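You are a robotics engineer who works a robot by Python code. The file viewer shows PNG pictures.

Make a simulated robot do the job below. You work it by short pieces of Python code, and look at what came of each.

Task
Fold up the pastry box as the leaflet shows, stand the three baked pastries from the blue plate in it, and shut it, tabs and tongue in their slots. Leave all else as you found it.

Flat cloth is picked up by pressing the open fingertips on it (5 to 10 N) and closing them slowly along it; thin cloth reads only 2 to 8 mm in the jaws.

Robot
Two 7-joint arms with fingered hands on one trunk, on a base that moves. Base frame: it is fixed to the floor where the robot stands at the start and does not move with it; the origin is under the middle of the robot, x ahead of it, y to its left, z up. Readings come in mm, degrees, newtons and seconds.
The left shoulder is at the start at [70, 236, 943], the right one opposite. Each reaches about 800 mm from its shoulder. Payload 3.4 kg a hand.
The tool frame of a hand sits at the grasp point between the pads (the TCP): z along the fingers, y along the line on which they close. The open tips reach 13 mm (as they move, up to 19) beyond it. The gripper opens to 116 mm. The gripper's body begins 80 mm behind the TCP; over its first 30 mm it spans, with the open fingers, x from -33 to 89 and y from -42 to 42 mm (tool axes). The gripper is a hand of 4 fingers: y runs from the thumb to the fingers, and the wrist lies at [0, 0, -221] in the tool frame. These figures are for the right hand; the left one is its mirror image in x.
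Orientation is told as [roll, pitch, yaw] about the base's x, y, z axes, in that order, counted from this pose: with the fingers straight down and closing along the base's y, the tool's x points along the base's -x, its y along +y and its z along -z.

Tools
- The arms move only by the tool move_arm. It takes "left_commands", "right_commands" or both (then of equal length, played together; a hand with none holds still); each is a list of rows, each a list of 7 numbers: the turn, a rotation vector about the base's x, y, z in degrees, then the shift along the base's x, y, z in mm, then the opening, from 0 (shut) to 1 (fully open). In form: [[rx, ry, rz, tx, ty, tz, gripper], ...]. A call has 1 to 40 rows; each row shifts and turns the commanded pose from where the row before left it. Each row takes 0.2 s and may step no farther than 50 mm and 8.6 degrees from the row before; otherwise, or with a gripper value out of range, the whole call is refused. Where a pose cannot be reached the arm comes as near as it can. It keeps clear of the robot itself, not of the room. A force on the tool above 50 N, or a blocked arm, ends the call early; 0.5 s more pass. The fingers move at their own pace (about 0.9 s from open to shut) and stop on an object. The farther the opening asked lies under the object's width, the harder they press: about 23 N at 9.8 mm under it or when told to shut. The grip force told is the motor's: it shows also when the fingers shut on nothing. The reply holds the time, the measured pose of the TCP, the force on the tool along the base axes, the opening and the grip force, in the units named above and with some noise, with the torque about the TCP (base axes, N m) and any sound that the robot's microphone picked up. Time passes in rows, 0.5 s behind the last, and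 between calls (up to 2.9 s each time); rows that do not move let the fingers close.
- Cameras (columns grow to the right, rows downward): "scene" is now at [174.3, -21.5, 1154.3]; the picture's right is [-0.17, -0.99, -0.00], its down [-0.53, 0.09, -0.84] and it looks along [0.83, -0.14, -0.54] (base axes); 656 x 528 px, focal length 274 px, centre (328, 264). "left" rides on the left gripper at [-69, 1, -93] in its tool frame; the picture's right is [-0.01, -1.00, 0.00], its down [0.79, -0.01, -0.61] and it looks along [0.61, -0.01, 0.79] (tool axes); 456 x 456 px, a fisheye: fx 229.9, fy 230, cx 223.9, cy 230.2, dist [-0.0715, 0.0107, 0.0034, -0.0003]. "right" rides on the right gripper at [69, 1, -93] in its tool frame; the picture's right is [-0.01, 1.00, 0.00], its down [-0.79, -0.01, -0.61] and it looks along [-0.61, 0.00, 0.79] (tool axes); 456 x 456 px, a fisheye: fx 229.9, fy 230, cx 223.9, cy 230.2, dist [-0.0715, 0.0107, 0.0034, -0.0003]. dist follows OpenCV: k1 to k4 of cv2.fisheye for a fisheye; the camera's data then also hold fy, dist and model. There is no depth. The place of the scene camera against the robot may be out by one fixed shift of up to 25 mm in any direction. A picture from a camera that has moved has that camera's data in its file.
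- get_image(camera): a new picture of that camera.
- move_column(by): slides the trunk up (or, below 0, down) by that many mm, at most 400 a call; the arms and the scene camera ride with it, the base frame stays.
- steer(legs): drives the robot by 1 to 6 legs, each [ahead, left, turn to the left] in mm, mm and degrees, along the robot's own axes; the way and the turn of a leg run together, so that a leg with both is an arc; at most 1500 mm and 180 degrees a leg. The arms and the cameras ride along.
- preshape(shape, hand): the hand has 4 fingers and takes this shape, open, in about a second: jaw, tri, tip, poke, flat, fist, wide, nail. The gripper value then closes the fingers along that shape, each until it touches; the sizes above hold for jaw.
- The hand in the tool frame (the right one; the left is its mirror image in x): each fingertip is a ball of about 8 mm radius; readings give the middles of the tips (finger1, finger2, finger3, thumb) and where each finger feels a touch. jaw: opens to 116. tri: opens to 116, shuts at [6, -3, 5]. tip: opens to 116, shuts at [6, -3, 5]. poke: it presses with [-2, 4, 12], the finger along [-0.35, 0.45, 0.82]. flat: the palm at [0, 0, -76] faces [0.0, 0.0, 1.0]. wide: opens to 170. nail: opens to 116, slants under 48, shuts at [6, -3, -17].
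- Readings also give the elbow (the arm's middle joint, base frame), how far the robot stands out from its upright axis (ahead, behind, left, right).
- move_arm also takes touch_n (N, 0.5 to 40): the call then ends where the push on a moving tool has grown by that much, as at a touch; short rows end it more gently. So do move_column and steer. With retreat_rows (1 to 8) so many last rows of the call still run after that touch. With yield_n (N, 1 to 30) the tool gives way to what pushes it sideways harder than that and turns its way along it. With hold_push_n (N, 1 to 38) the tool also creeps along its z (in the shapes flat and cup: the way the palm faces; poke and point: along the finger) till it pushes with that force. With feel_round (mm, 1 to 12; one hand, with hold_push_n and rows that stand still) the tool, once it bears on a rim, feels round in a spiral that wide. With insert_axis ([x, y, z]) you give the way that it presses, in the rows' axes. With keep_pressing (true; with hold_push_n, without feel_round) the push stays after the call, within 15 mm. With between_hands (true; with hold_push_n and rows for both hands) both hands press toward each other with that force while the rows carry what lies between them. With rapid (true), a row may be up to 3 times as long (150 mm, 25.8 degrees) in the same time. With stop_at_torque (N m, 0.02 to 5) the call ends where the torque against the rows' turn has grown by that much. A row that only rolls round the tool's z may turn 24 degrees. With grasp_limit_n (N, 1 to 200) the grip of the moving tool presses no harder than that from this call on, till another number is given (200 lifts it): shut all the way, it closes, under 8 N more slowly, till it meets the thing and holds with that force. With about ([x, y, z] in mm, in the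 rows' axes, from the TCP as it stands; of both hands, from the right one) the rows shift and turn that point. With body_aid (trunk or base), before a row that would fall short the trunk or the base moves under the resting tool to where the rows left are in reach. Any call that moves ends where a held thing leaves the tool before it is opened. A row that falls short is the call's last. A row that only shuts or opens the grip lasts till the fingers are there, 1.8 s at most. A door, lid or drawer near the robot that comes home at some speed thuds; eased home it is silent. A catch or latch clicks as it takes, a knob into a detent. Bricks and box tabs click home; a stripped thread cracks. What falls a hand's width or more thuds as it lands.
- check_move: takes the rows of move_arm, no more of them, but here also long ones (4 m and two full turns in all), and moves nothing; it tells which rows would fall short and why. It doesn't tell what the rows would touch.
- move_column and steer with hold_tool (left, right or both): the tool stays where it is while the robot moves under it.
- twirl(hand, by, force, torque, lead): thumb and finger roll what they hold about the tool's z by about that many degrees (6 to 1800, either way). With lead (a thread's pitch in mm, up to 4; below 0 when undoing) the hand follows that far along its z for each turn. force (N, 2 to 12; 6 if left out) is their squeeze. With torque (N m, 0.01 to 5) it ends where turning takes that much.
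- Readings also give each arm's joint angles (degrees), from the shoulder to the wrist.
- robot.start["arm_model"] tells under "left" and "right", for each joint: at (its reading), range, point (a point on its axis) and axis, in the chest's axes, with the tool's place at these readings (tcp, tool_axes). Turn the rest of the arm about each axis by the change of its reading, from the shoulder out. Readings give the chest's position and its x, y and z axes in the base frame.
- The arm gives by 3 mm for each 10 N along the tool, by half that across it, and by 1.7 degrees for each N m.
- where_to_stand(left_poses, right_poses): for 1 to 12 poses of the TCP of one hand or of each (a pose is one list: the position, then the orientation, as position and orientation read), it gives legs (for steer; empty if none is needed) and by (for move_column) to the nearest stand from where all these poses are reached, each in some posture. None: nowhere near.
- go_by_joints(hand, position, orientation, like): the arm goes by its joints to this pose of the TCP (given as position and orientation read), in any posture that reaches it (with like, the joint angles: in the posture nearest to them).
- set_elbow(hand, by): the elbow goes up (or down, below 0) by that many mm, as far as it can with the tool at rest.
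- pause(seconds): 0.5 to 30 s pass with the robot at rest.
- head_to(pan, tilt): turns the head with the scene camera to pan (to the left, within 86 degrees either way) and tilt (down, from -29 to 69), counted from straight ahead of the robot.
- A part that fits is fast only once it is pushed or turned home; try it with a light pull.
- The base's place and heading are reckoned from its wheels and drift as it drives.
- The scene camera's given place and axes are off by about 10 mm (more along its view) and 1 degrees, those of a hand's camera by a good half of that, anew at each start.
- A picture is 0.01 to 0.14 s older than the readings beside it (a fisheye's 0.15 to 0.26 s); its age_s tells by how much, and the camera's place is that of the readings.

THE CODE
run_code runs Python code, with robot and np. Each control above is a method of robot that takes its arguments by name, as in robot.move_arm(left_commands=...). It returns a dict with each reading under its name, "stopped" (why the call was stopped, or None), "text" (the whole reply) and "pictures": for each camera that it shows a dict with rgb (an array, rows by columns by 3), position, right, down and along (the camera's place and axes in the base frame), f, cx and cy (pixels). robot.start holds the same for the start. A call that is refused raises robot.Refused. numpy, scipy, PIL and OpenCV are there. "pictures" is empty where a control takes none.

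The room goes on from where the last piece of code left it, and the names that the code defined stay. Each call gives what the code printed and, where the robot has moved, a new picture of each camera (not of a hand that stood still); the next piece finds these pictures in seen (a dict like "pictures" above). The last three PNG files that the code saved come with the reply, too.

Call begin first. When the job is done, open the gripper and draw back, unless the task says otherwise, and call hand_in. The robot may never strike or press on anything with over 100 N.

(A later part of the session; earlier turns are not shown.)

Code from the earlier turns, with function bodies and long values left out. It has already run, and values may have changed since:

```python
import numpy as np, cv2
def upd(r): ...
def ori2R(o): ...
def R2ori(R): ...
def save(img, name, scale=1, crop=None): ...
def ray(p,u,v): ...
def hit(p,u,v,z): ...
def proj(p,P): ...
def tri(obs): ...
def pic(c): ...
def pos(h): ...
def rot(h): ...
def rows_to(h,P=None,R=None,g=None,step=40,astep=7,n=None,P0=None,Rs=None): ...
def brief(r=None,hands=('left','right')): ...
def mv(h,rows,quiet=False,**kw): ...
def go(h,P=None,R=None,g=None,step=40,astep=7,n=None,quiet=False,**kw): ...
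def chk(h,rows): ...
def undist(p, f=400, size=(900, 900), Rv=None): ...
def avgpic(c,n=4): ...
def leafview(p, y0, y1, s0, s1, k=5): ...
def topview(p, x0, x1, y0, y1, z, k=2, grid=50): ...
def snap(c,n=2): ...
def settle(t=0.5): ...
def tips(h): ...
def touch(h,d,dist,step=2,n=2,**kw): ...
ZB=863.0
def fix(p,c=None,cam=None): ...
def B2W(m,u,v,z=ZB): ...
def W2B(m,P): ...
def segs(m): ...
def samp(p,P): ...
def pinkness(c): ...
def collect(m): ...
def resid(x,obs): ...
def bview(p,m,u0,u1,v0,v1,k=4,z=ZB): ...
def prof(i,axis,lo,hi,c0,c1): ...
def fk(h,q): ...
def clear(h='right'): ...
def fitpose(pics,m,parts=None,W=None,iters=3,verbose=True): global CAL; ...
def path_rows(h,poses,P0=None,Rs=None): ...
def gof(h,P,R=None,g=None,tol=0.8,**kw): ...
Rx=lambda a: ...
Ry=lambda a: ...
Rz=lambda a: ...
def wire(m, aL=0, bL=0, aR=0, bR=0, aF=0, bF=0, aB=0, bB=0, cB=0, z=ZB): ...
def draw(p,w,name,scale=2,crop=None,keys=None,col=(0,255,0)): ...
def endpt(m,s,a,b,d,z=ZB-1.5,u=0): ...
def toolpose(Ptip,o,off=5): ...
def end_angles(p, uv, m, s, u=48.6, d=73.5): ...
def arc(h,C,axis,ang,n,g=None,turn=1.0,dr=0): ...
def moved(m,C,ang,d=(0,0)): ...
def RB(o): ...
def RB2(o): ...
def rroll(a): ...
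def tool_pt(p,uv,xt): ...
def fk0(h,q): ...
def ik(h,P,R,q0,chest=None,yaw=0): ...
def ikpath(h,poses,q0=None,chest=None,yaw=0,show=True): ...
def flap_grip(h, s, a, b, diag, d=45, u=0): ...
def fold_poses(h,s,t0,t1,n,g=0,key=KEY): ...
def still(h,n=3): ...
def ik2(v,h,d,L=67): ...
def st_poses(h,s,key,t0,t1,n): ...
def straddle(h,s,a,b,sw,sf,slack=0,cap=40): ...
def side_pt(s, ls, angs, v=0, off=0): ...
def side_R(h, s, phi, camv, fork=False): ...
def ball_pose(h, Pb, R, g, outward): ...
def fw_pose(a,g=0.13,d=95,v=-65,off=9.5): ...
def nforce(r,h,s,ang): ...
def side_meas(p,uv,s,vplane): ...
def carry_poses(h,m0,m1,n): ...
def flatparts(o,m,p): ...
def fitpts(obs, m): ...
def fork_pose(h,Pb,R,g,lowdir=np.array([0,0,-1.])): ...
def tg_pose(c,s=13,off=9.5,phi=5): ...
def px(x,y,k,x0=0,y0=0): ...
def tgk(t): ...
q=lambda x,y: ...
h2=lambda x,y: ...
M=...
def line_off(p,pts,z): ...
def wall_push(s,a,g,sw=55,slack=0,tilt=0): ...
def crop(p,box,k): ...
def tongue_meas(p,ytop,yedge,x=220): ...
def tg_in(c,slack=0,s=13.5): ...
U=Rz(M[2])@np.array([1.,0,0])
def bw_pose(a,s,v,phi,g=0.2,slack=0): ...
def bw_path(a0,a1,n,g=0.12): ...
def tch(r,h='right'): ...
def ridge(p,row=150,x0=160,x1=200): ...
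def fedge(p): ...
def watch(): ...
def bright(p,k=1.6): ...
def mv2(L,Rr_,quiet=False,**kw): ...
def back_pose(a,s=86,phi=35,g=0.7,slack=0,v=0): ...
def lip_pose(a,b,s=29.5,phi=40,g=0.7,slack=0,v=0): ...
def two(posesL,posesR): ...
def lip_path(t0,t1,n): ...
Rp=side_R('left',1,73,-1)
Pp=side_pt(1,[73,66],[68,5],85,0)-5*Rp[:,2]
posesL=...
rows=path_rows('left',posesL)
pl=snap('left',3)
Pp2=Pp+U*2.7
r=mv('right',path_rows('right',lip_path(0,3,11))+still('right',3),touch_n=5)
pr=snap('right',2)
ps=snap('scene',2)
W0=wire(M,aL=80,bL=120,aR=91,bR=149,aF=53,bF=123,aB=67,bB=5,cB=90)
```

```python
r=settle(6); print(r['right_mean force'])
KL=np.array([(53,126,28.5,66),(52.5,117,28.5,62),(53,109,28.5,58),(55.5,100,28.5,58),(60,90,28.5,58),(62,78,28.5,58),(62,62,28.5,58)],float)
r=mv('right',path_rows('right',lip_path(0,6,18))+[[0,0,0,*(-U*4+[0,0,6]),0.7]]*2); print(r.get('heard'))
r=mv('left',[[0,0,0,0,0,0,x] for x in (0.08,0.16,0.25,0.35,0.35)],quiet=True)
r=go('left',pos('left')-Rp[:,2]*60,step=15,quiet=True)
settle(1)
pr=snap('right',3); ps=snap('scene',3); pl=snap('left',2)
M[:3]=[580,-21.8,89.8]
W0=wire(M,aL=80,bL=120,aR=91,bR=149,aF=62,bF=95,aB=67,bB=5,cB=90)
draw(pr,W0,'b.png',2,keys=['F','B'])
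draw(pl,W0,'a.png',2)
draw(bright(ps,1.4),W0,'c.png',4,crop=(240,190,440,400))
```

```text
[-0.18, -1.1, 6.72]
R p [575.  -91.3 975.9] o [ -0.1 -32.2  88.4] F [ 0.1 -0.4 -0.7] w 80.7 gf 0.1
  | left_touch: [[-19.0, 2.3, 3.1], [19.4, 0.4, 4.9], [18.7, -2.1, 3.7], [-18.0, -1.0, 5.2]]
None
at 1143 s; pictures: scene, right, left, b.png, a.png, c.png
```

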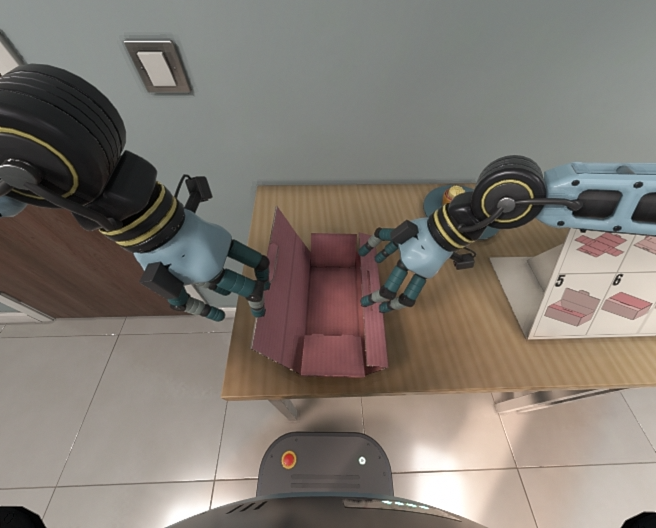

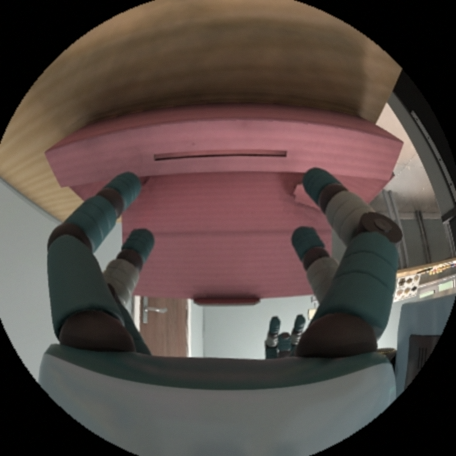

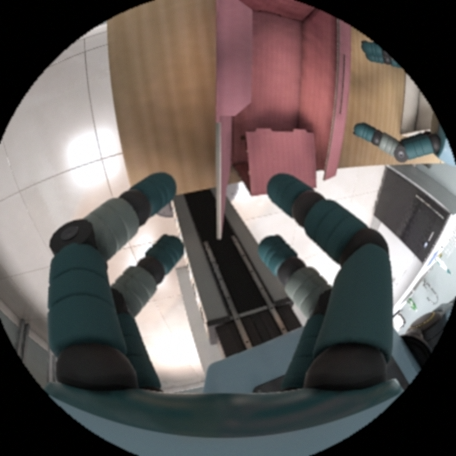

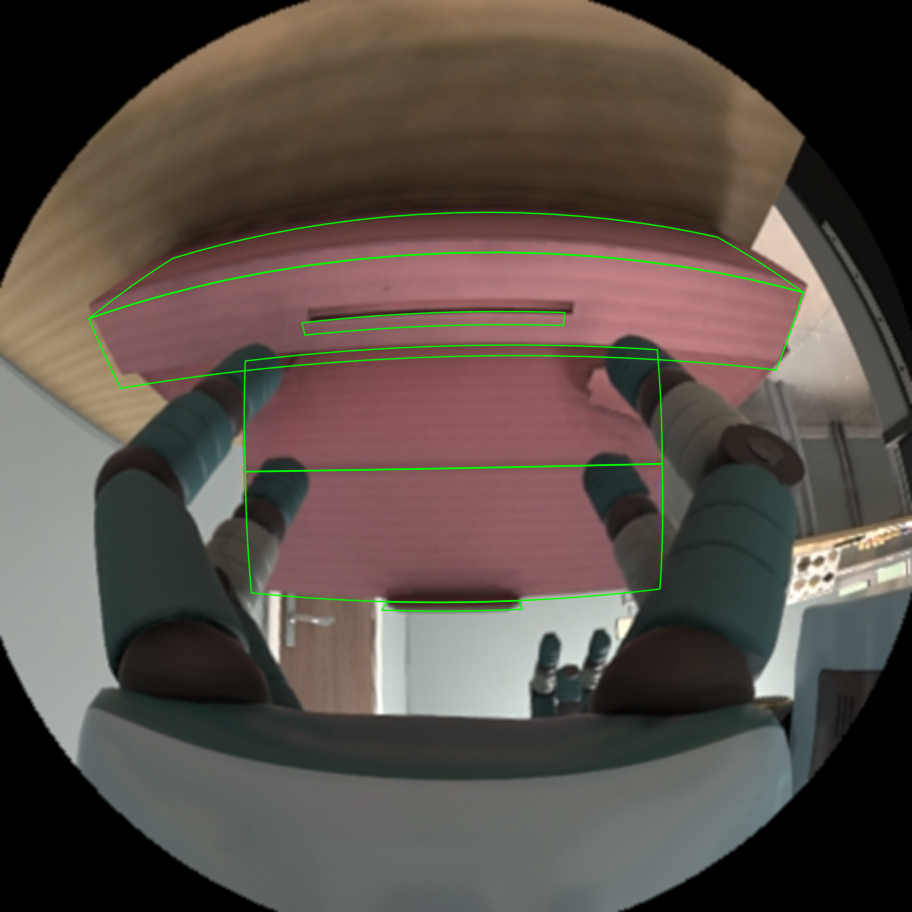

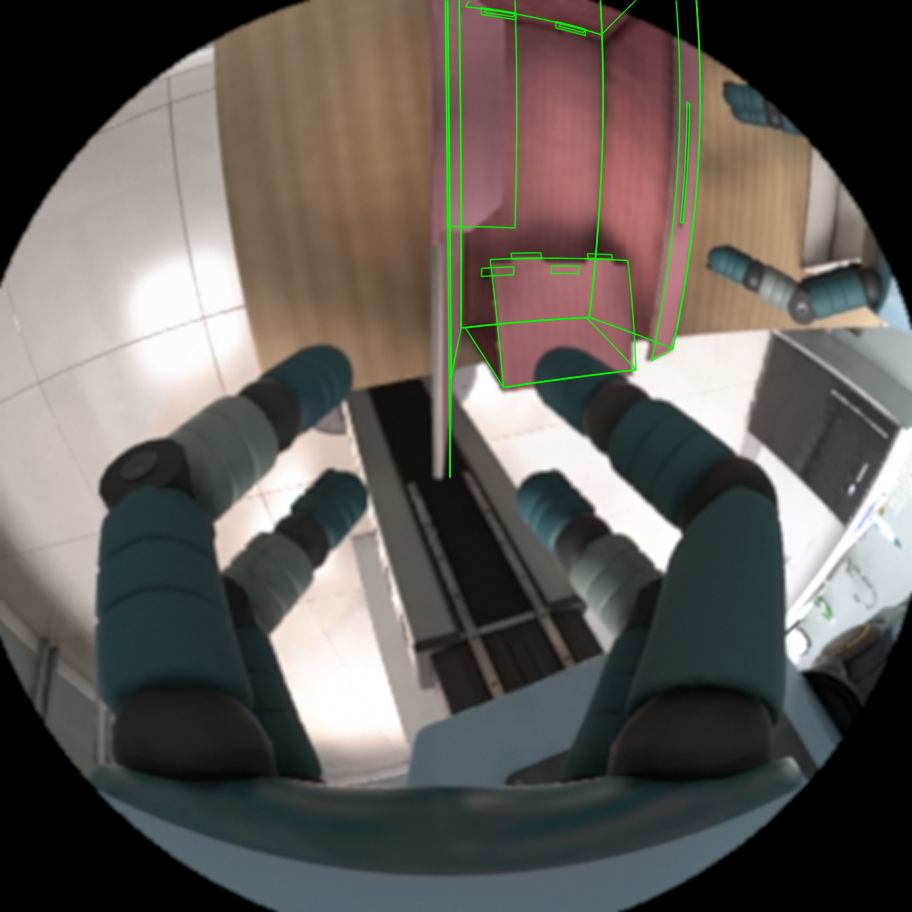

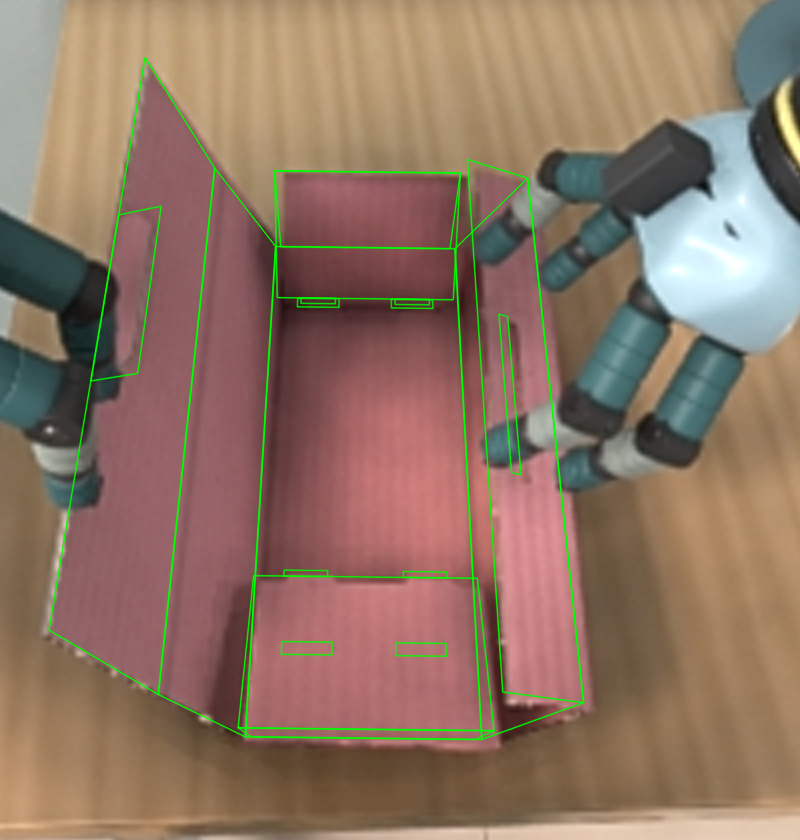

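```python
M[:3]=[578.3,-22.3,89.2]
V=Rz(M[2])@np.array([0,1.,0]); U=Rz(M[2])@np.array([1.,0,0])
def wall_push(h,s,a,g,sw=53,slack=0,tilt=0):
    a_=np.radians(a); o=sw*np.array([np.cos(a_),np.sin(a_)])+(9.5+slack)*np.array([np.sin(a_),-np.cos(a_)])
    Pb=B2W(M,0,s*(134+o[0]),ZB-1.5); Pb[2]+=o[1]
    R=RB([s*tilt,0,0]); out=Rz(M[2])@np.array([0,s,0.])
    return ball_pose(h,Pb,R,g,out)
Ps,Rs_,gs=wall_push('right',-1,90,0.55,sw=13,slack=6)
Pn,Rn,gn=wall_push('left',1,79,0.65,slack=6)
print(Ps,Pn)
rowsR=path_rows('right',[(pos('right')+[20,0,50],rot('right'),0.55),(Ps+[0,0,130],Rs_,gs)])
rowsL=path_rows('left',[(pos('left')+[0,0,10],rot('left'),0.65),(np.array([Pn[0]+10,Pn[1],1050]),Rn,gn)])
chk('right',rowsR); chk('left',rowsL)
r=mv('right',rowsR); r=mv('left',rowsL)
r=go('left',Pn+[0,0,60],Rn,gn,quiet=True); r=go('right',Ps+[0,0,90],Rs_,gs,quiet=True); settle()
pr=snap('right',3); pl=snap('left',3)
W0=wire(M,aL=80,bL=120,aR=91,bR=149,aF=60,bF=96,aB=66,bB=5,cB=90)
draw(bright(pr,1.2),W0,'b.png',2)
draw(bright(pl,1.2),W0,'a.png',2)
```

```text
[687.9 -23.8 879.5] [464.7 -20.7 915.6]
every row is in reach
right fingertips at the last pose, as now bent (base frame): [[639.0, -42.0, 1006.0], [640.0, -4.0, 1005.0], [736.0, -5.0, 1005.0], [736.0, -42.0, 1005.0]]
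every row is in reach
left fingertips at the last pose, as now bent (base frame): [[447.0, -1.0, 1045.0], [447.0, -39.0, 1045.0], [503.0, -40.0, 1045.0], [503.0, -3.0, 1045.0]]
R p [ 687.2  -23.2 1007.2] o [-0.1  0.  89.2] F [ 0.   0.5 -0.2] w 63.1 gf 0.0
L p [ 475.9  -19.9 1049.8] o [ 0.1 -0.1 89.2] F [0.3 0.1 0.2] w 75.7 gf 0.1
at 1152 s; pictures: scene, right, left, b.png, a.png
```

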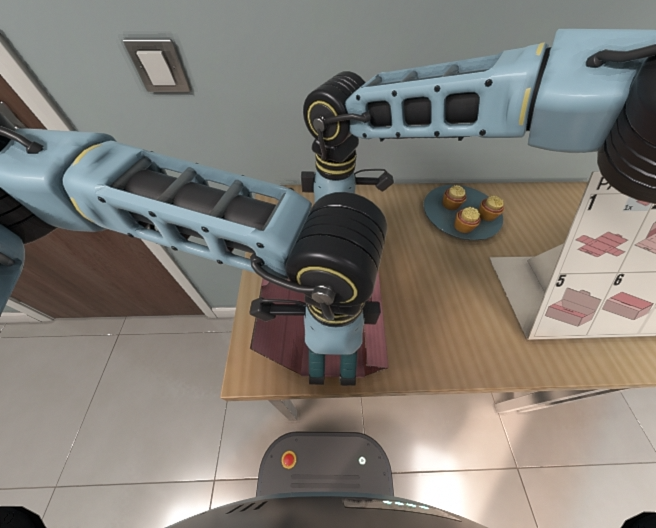

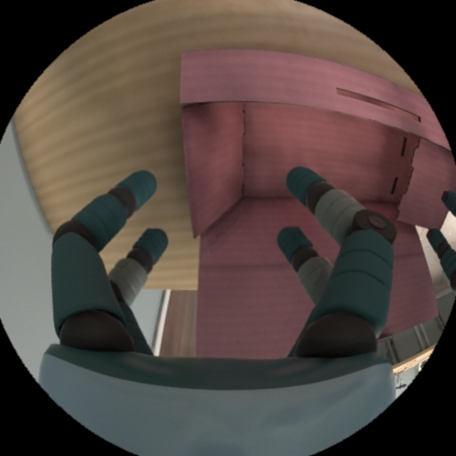

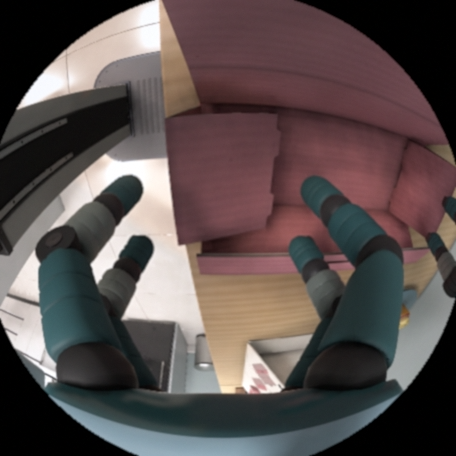

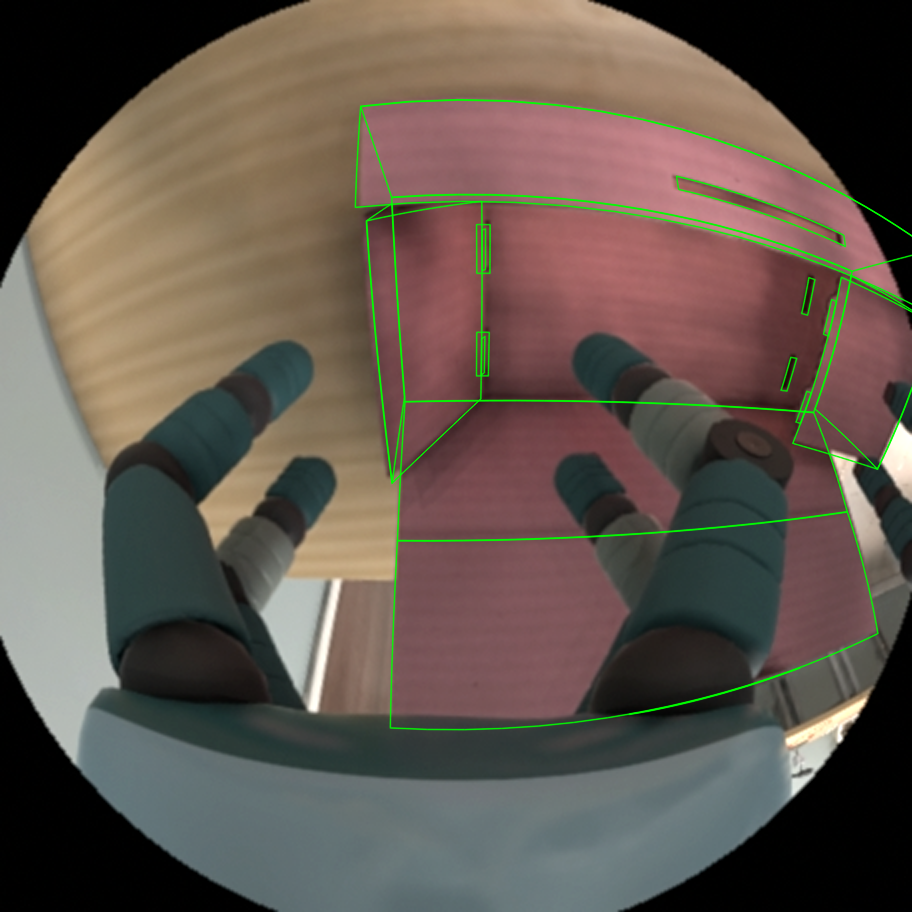

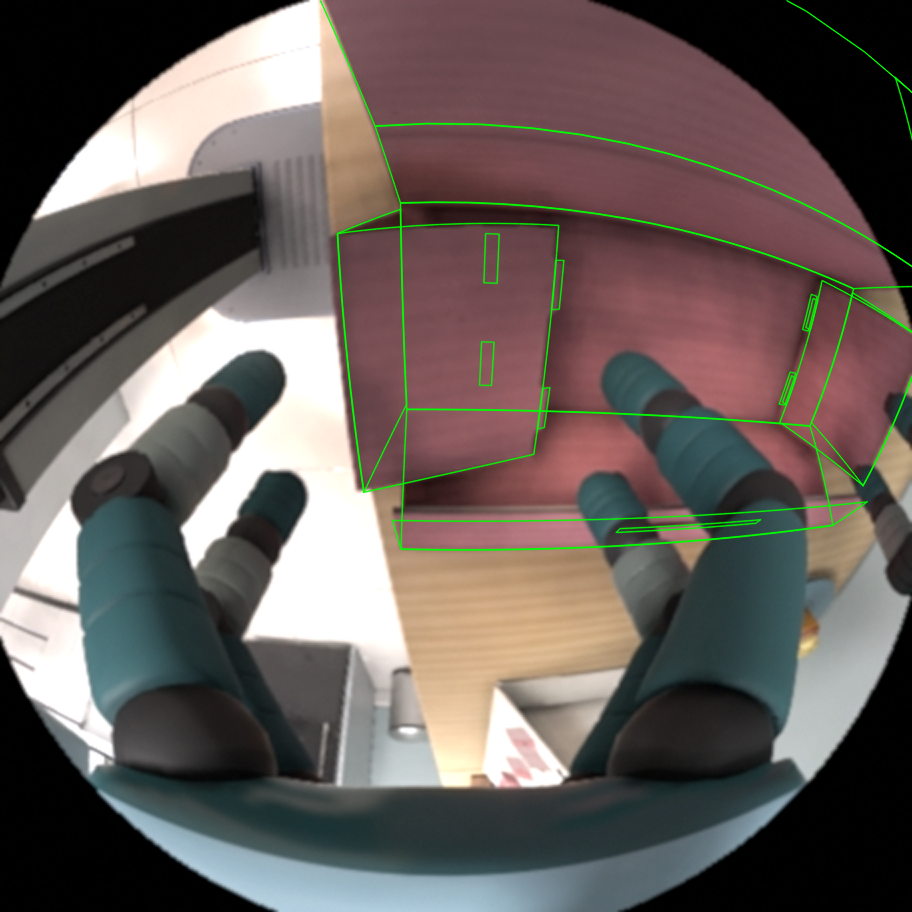

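```python
M[0]=577.8
Ps,Rs_,gs=wall_push('right',-1,90,0.55,sw=13.5,slack=6)
r=go('right',Ps+[0,0,25],Rs_,gs,step=15,quiet=True); r=gof('right',Ps,Rs_,gs,step=6)
r=gof('right',wall_push('right',-1,90,0.55,sw=13.5,slack=1.5)[0],Rs_,gs,step=2)
Pn,Rn,gn=wall_push('left',1,78,0.65,slack=6)
r=gof('left',Pn,Rn,gn,step=12)
poses=[wall_push('left',1,a,0.65) for a in np.arange(78,135,3.5)]
r=mv('left',path_rows('left',poses)+still('left',3),touch_n=8)
print(r.get('heard'))
pr=snap('right',2); pl=snap('left',2)
W0=wire(M,aL=132,bL=89,aR=91,bR=149,aF=60,bF=96,aB=66,bB=5,cB=90)
draw(bright(pr,1.2),W0,'b.png',2)
draw(bright(pl,1.2),W0,'a.png',2)
```

```text
R p [688.4 -24.4 880.4] o [ 0.   0.  89.1] F [-0.3 -0.2  0.7] w 63.1 gf 0.1
R p [682.2 -24.8 881.3] o [ 0.1  0.  89.2] F [-1.2  0.1  0.3] w 63.3 gf 0.0
L p [463.8 -23.1 914.5] o [ 0.1  0.  89.2] F [ 0.3 -0.4  0.4] w 75.8 gf 0.1
L p [519.2 -19.8 913.8] o [-0.1  0.  89.1] F [-4.6 -0.4  0.8] w 75.6 gf 0.0
  | left_mean force: [-4.26, 0.06, 0.73]
  | left_touch: [[-18.7, 40.4, 8.5], [19.1, 41.2, 8.7], -, -]
  | right_mean force: [4.19, 0.27, -0.06]
  | right_touch: [-, -, [-19.1, -34.1, 4.9], [19.1, -34.2, 4.3]]
None
at 1167 s; pictures: scene, right, left, b.png, a.png
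```

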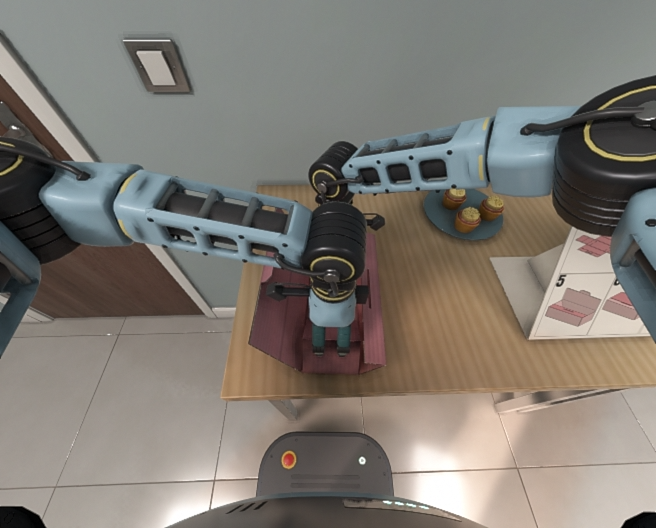

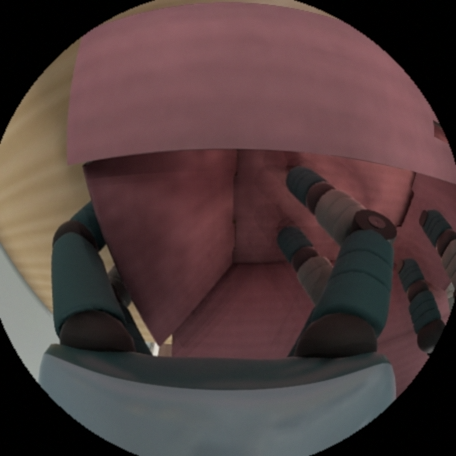

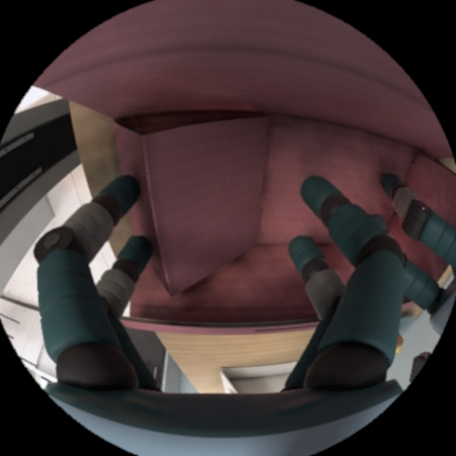

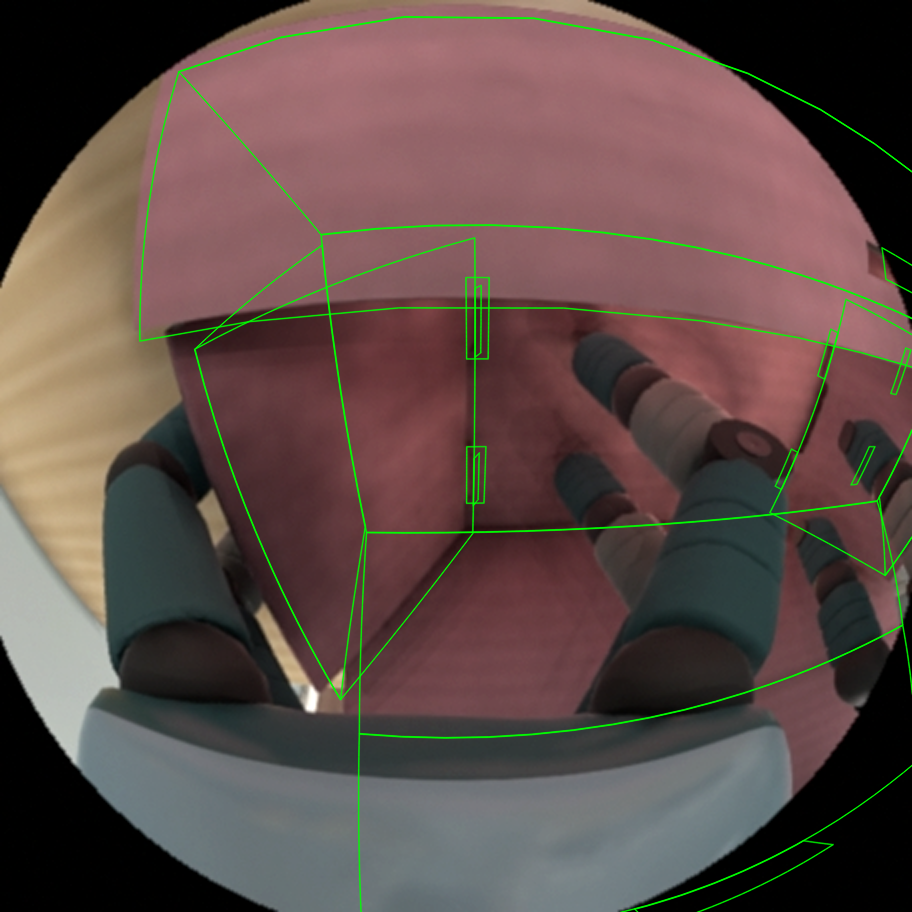

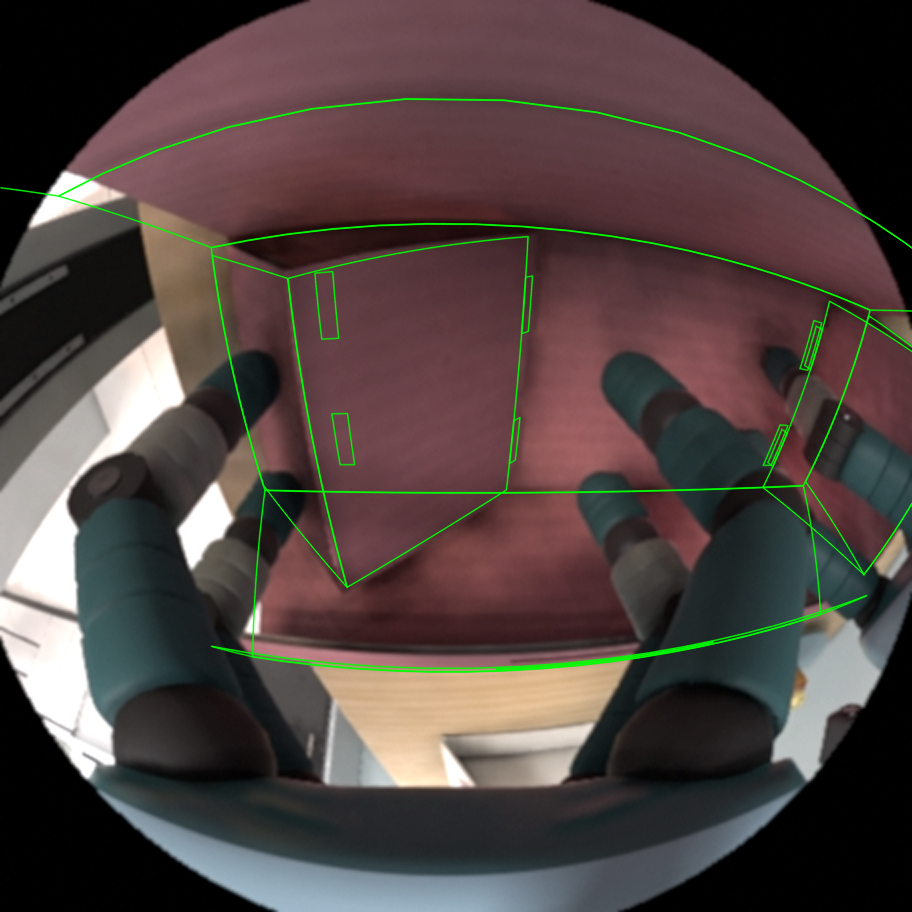

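```python
poses=[wall_push('left',1,a,0.65) for a in (136,138.5)]
r=mv('left',path_rows('left',poses)+still('left',2),touch_n=5)
r=settle(12); print(r['left_mean force'],r['right_mean force'],r.get('heard'))
poses=[wall_push('left',1,a,0.65) for a in np.arange(134,85,-5)]
r=mv('left',path_rows('left',poses)+still('left',3)); print(r.get('heard'))
pr=snap('right',2); pl=snap('left',2)
W0=wire(M,aL=105,bL=100,aR=91,bR=149,aF=60,bF=96,aB=66,bB=5,cB=90)
draw(bright(pr,1.2),W0,'b.png',2)
draw(bright(pl,1.2),W0,'a.png',2)
```

```text
L p [522.5 -21.8 906.9] o [ 0.   0.  89.2] F [-3.1  0.3  2.5] w 75.8 gf 0.2
  | left_mean force: [-3.2, 0.64, 2.66]
  | left_touch: [[-19.2, 40.8, 8.8], [19.8, 40.6, 9.0], -, -]
  | right_mean force: [3.97, -0.12, -0.46]
  | right_touch: [-, -, [-19.5, -33.1, 4.8], [18.0, -32.2, 3.5]]
[-2.01, 0.1, 2.76] [2.55, 0.01, -0.1] None
L p [480.8 -19.1 918.4] o [ 0.   0.  89.2] F [ 0.1  0.  -0.8] w 75.5 gf 0.0
  | left_mean force: [-0.3, -0.09, -0.28]
  | right_mean force: [-0.37, 0.34, -0.08]
None
at 1183 s; pictures: scene, left, b.png, a.png
```

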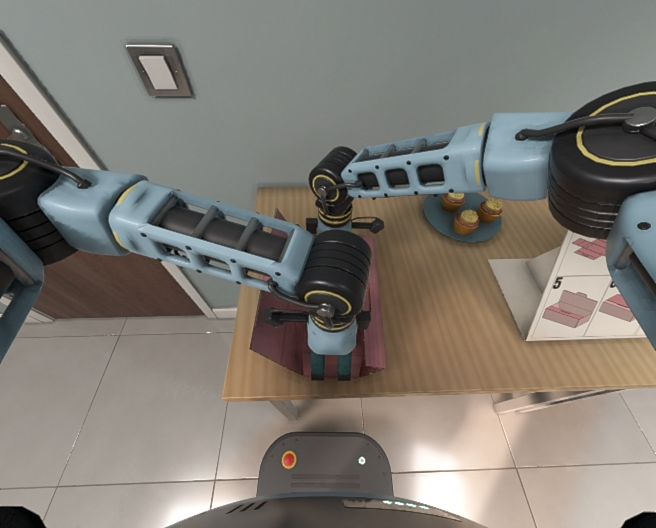

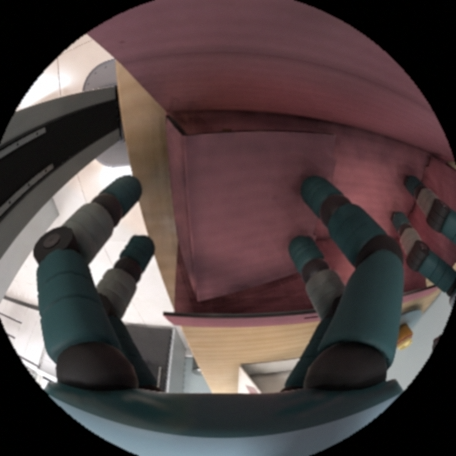

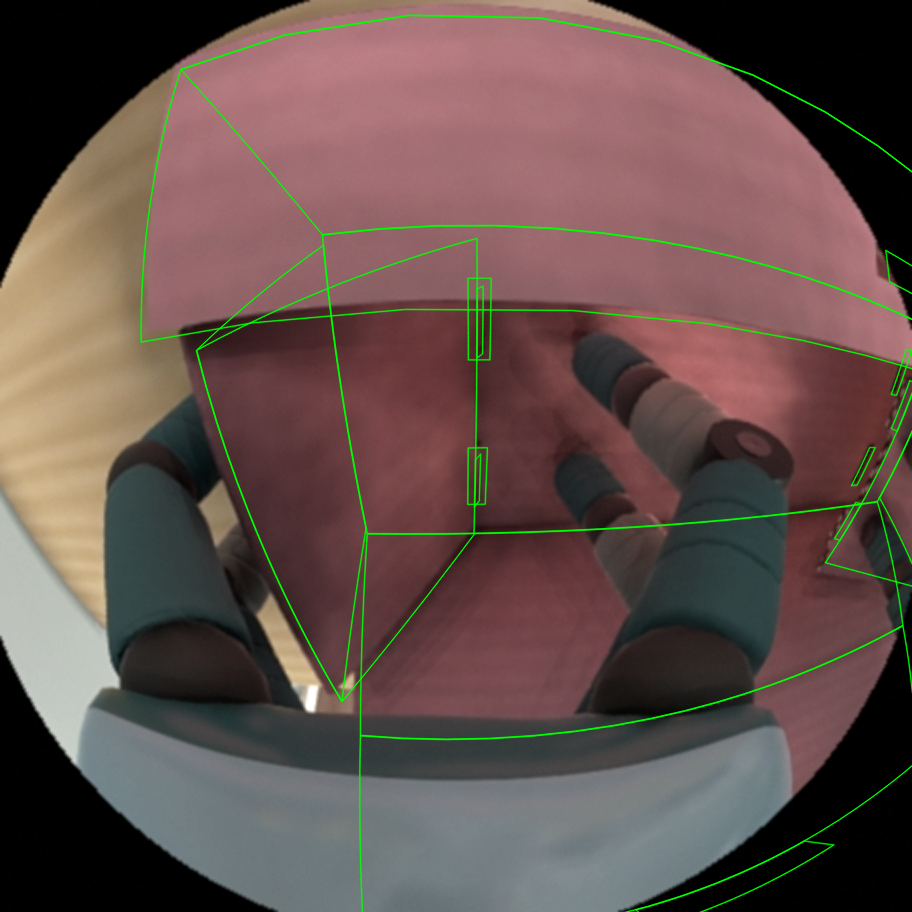

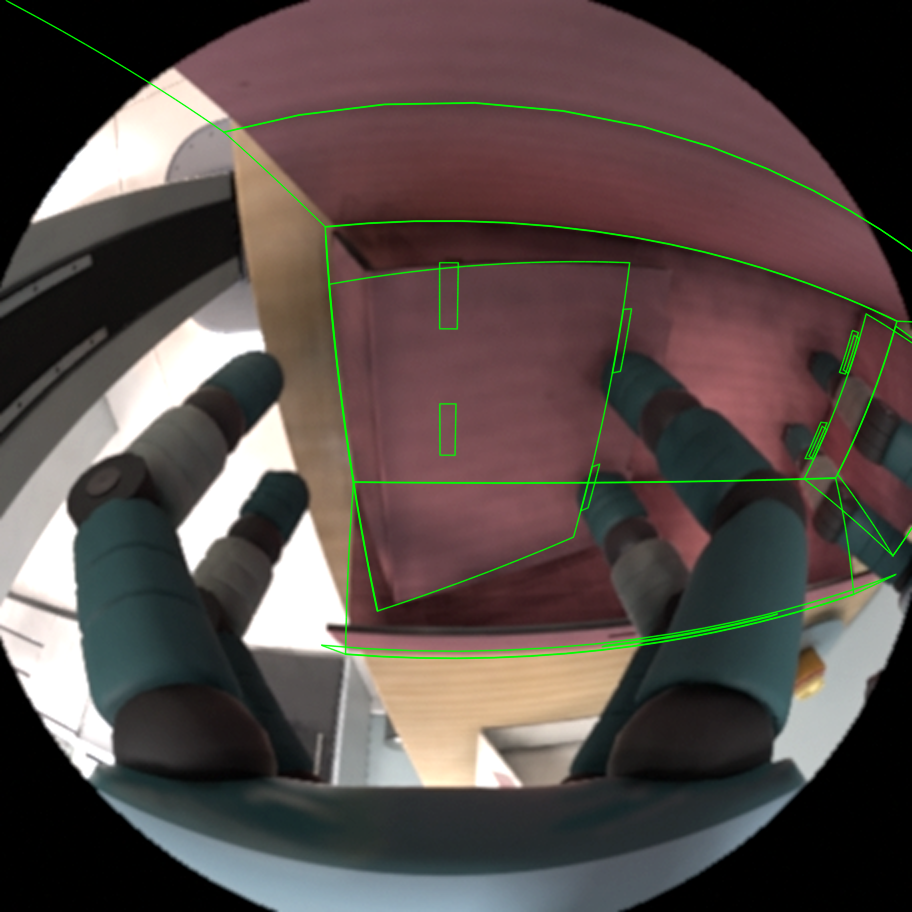

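```python
M[0]=580.0
KN=np.array([(111,94,54,48),(108,114,52,44),(104,129,50,38),(97,139,46,38),(93,144,46,38)],float)
P,R,g=straddle('left',1,111,94,54,48,slack=5)
print(P,R2ori(R),g)
r=mv('left',path_rows('left',[(pos('left')+[0,0,12],rot('left'),0.65),(P+[0,0,8],R,g),(P,R,g)])+[[0,0,0,0,0,0,g]]*2,grasp_limit_n=6)
poses=st_poses('left',1,KN,0,4,22)
r=mv('left',path_rows('left',poses)+[[0,0,0,0,0,0,poses[-1][2]]]*3,touch_n=7)
print(r.get('heard'), poses[-1][2]*116, poses[-1][0])
pl=snap('left',2); pr=snap('right',2)
W0=wire(M,aL=93,bL=144,aR=91,bR=149,aF=60,bF=96,aB=66,bB=5,cB=90)
draw(bright(pl,1.4),W0,'a.png',2)
draw(bright(pr,1.2),W0,'b.png',2)
```

```text
[485.8 -21.  922. ] [ 0.2  0.  89.2] 0.44678228356709776
L p [484.5 -21.1 923.4] o [ 0.   0.  89.2] F [0.5 0.1 0.1] w 50.8 gf 0.0
  | left_mean force: [0.06, -0.12, -0.01]
  | right_mean force: [0.21, 0.59, 0.1]
L p [470.4 -20.9 913.4] o [11.5  0.1 89.2] F [-1.6  0.4  4.9] w 27.0 gf 3.3
  STOPPED: stopped in row 15 (left hand): the force on the tool changed by as much as was asked; the commanded pose now lies on the row's line, as far along as the tool got
  | left_touch: [[-19.3, 13.7, 5.4], [18.5, 14.3, 4.5], [19.7, -14.6, 9.1], [-17.6, -16.4, 9.3]]
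  | stopped in row 15 (left hand): the force on the tool changed by as much as was asked; the commanded pose now lies on the row's line, as far along as the tool got
None 23.739699448814704 [459.3 -20.6 909.8]
at 1188 s; pictures: scene, left, a.png, b.png
```

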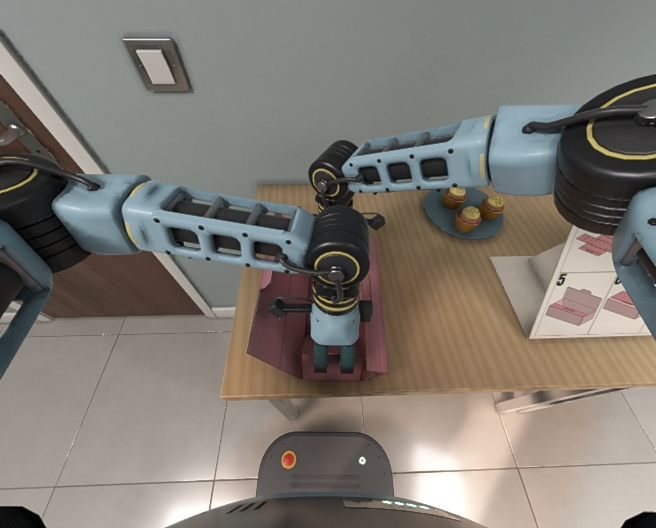

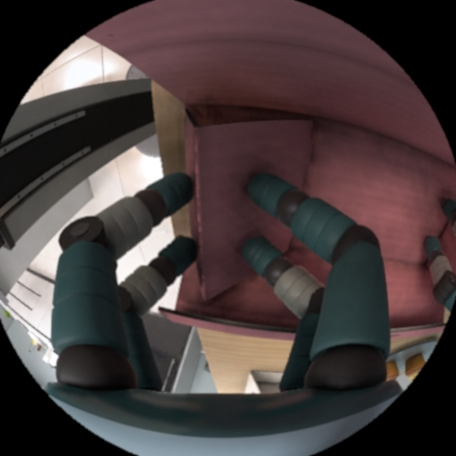

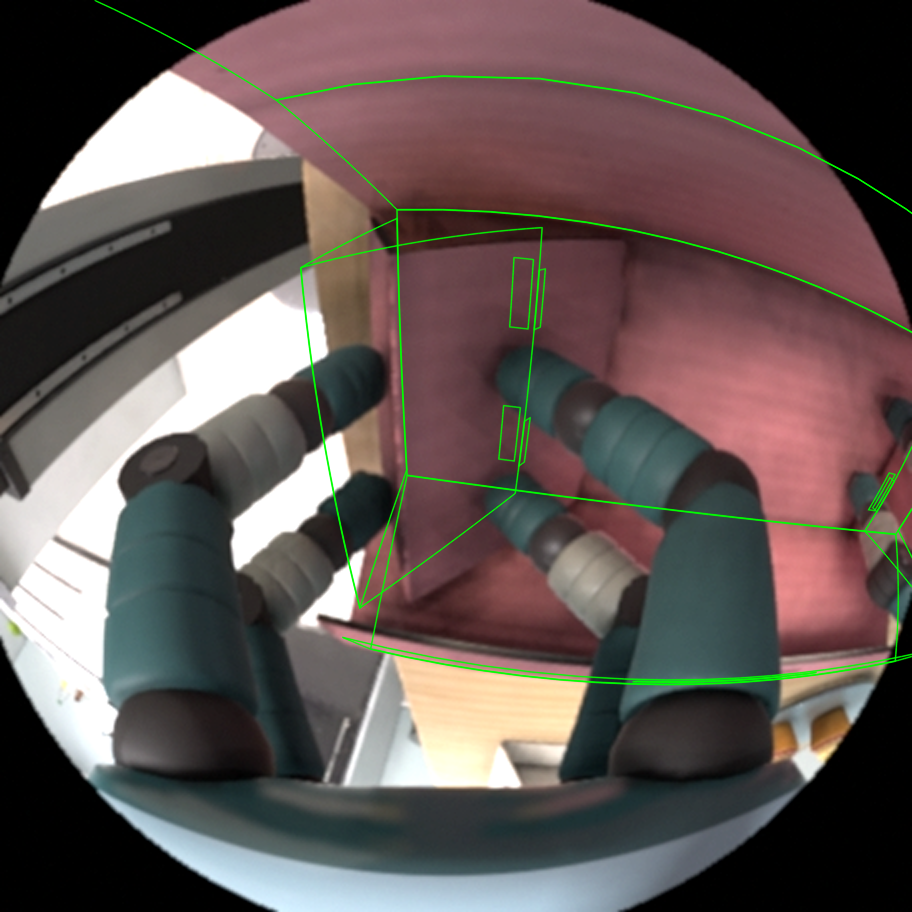

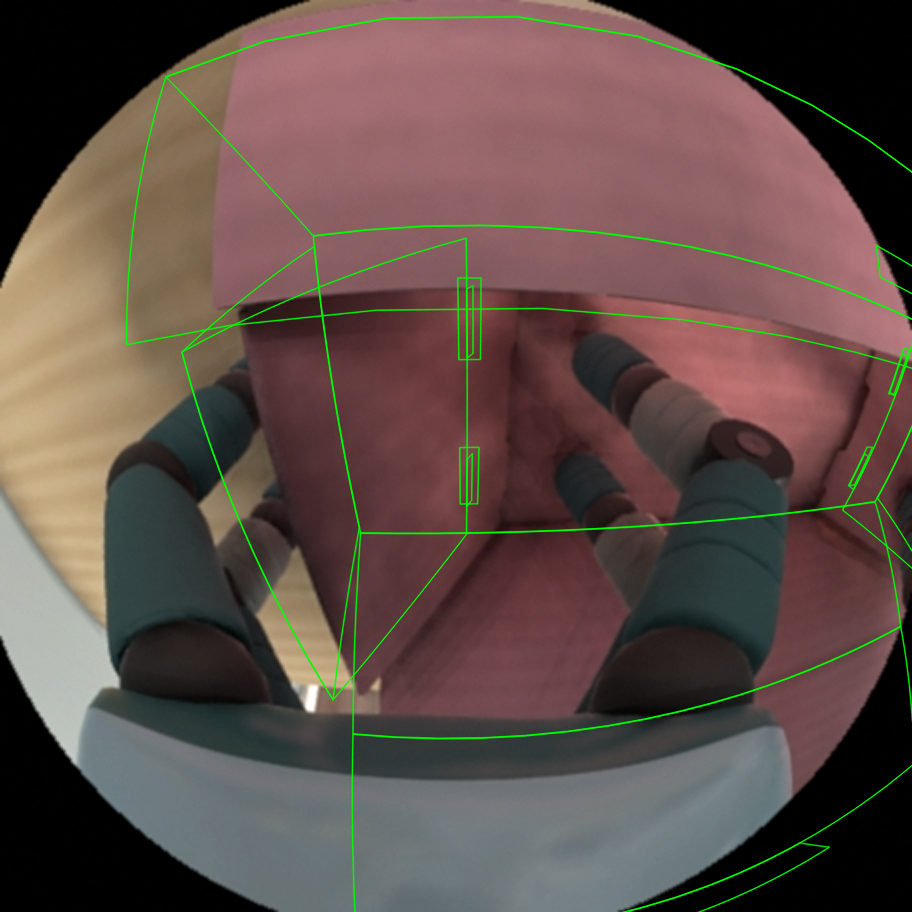

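```python
r=mv('left',[[0,0,0,1.5,0,1.5,x] for x in (0.3,0.36,0.42,0.46)]+[[0,0,0,0,0,0,0.46]]*2); print(r.get('heard'))
p0=pos('right'); rows=[[0,0,0,*(-V*13.5/9),0.55-(0.55-0.335)*(i+1)/9] for i in range(9)]
r=mv('right',rows+[[0,0,0,0,0,0,0.335]]*3,grasp_limit_n=3); print(r.get('heard'))
pl=snap('left',2); pr=snap('right',2)
M[0]=576.5
W0=wire(M,aL=112,bL=105,aR=91,bR=149,aF=60,bF=96,aB=66,bB=5,cB=90)
draw(bright(pl,1.4),W0,'a.png',2)
draw(bright(pr,1.2),W0,'b.png',2)
```

```text
L p [477.5 -22.8 917.2] o [11.1  0.1 89.2] F [-0.5  0.3  0.6] w 52.7 gf 0.1
  | left_mean force: [0.01, 0.01, -0.27]
  | right_mean force: [0.1, -0.29, -0.08]
None
R p [695.8 -24.  879.5] o [ 0.   0.  89.2] F [ 0.9  0.3 -0.2] w 39.5 gf 0.1
  | left_mean force: [0.3, -0.03, 0.08]
  | right_mean force: [0.07, -0.23, 0.16]
None
at 1192 s; pictures: scene, right, left, a.png, b.png
```

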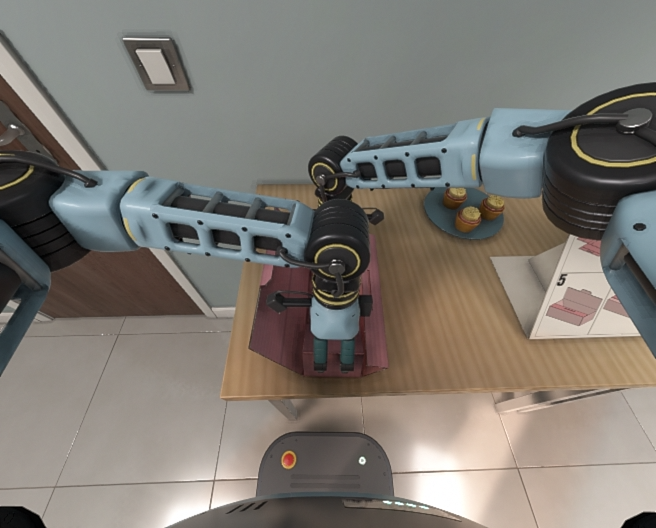

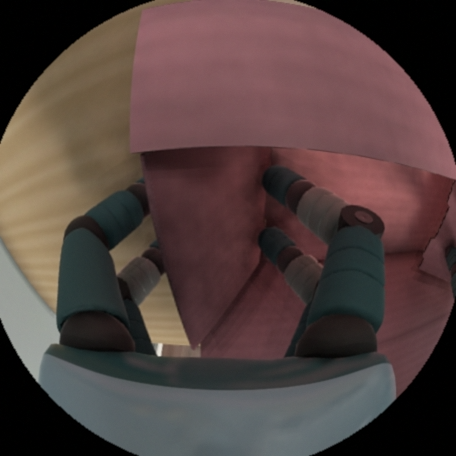

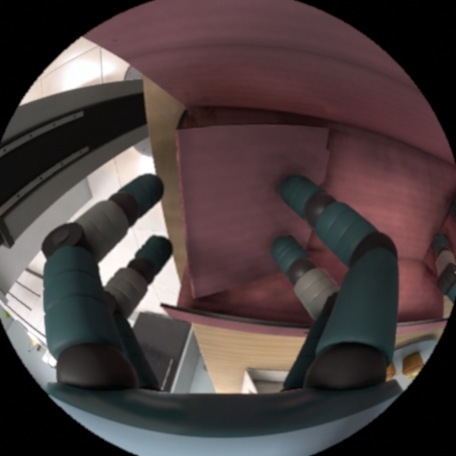

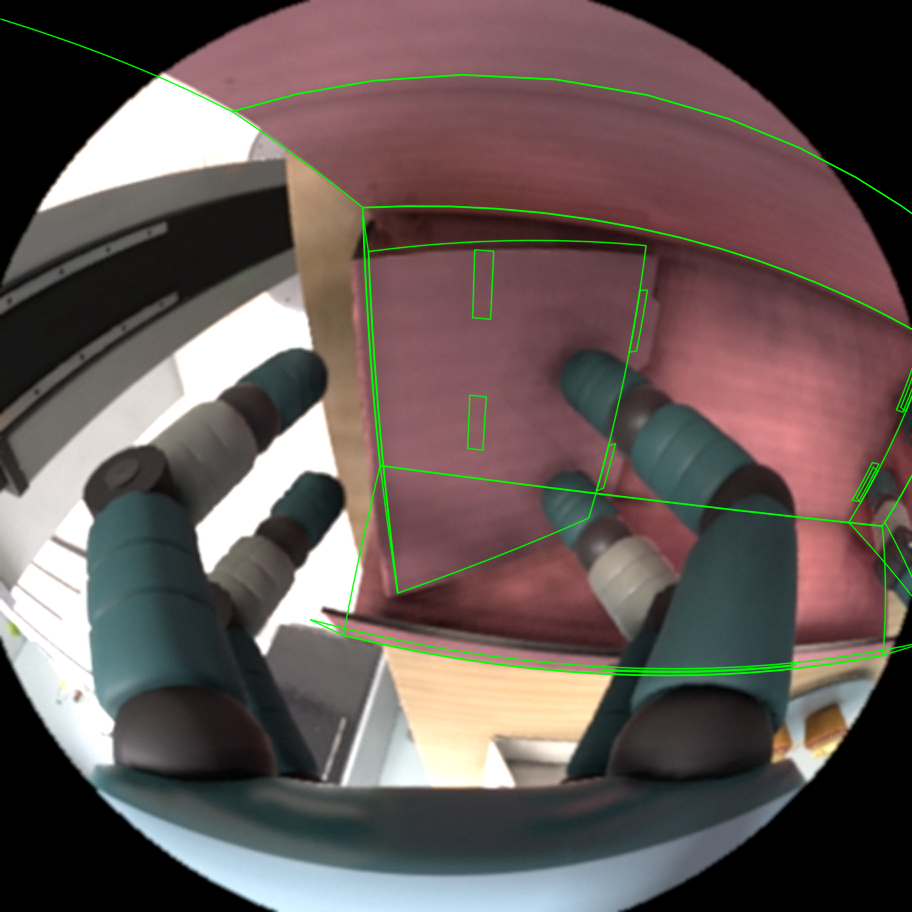

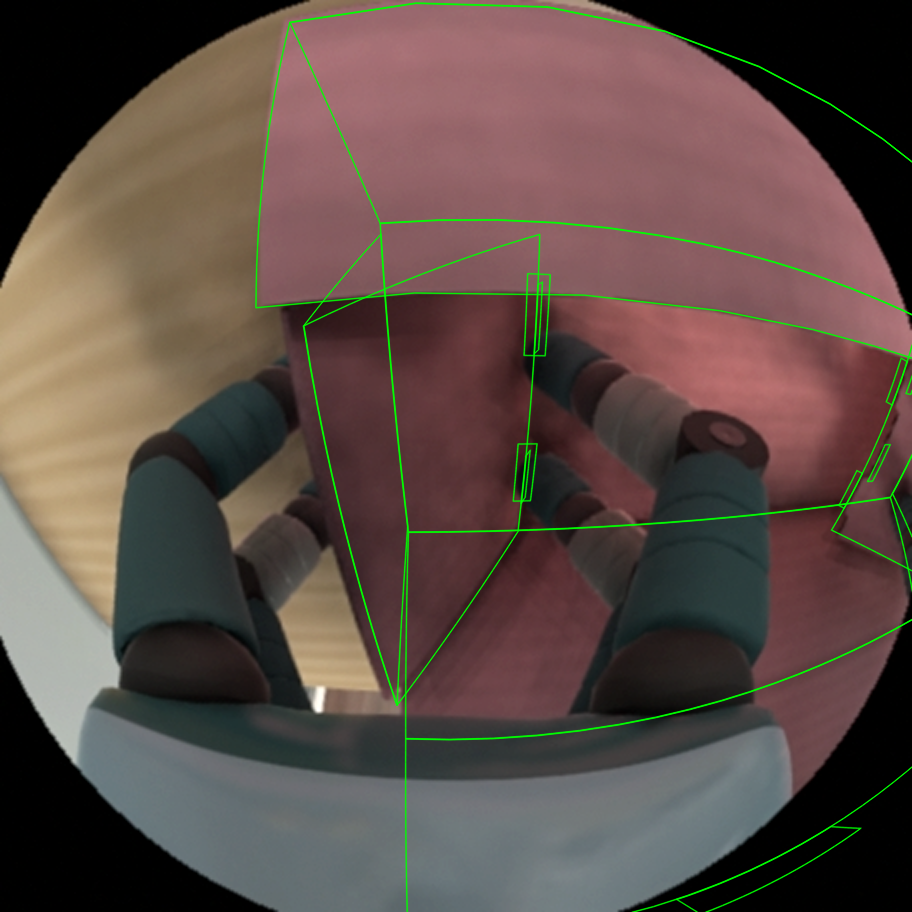

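```python
M[0]=576.8
KN=np.array([(109,101,54,47),(107,116,52,44),(103,129,50,39),(97,138,46,38),(93,143.5,46,38)],float)
poses=st_poses('left',1,KN,-0.2,4,23)
r=mv('left',path_rows('left',poses)+[[0,0,0,0,0,0,poses[-1][2]]]*3,touch_n=7)
print(r.get('heard'), poses[-1][2]*116, poses[-1][0])
pl=snap('left',2); pr=snap('right',2)
W0=wire(M,aL=93,bL=143.5,aR=91,bR=149,aF=60,bF=96,aB=66,bB=5,cB=90)
draw(bright(pl,1.4),W0,'a.png',2)
draw(bright(pr,1.2),W0,'b.png',2)
```

```text
L p [463.4 -19.9 910.9] o [ 9.5  0.1 89.1] F [-0.3  0.8  3.5] w 26.9 gf 3.4
  STOPPED: stopped in row 18 (left hand): the force on the tool changed by as much as was asked; the commanded pose now lies on the row's line, as far along as the tool got
  | left_touch: [[-18.7, 11.2, 3.4], [18.8, 10.4, 3.7], [19.4, -14.5, 8.7], [-18.2, -14.5, 8.2]]
  | right_touch: [-, [-19.3, 20.8, 9.4], -, -]
  | stopped in row 18 (left hand): the force on the tool changed by as much as was asked; the commanded pose now lies on the row's line, as far along as the tool got
None 23.93040142228203 [456.2 -20.6 909.9]
at 1196 s; pictures: scene, left, a.png, b.png
```

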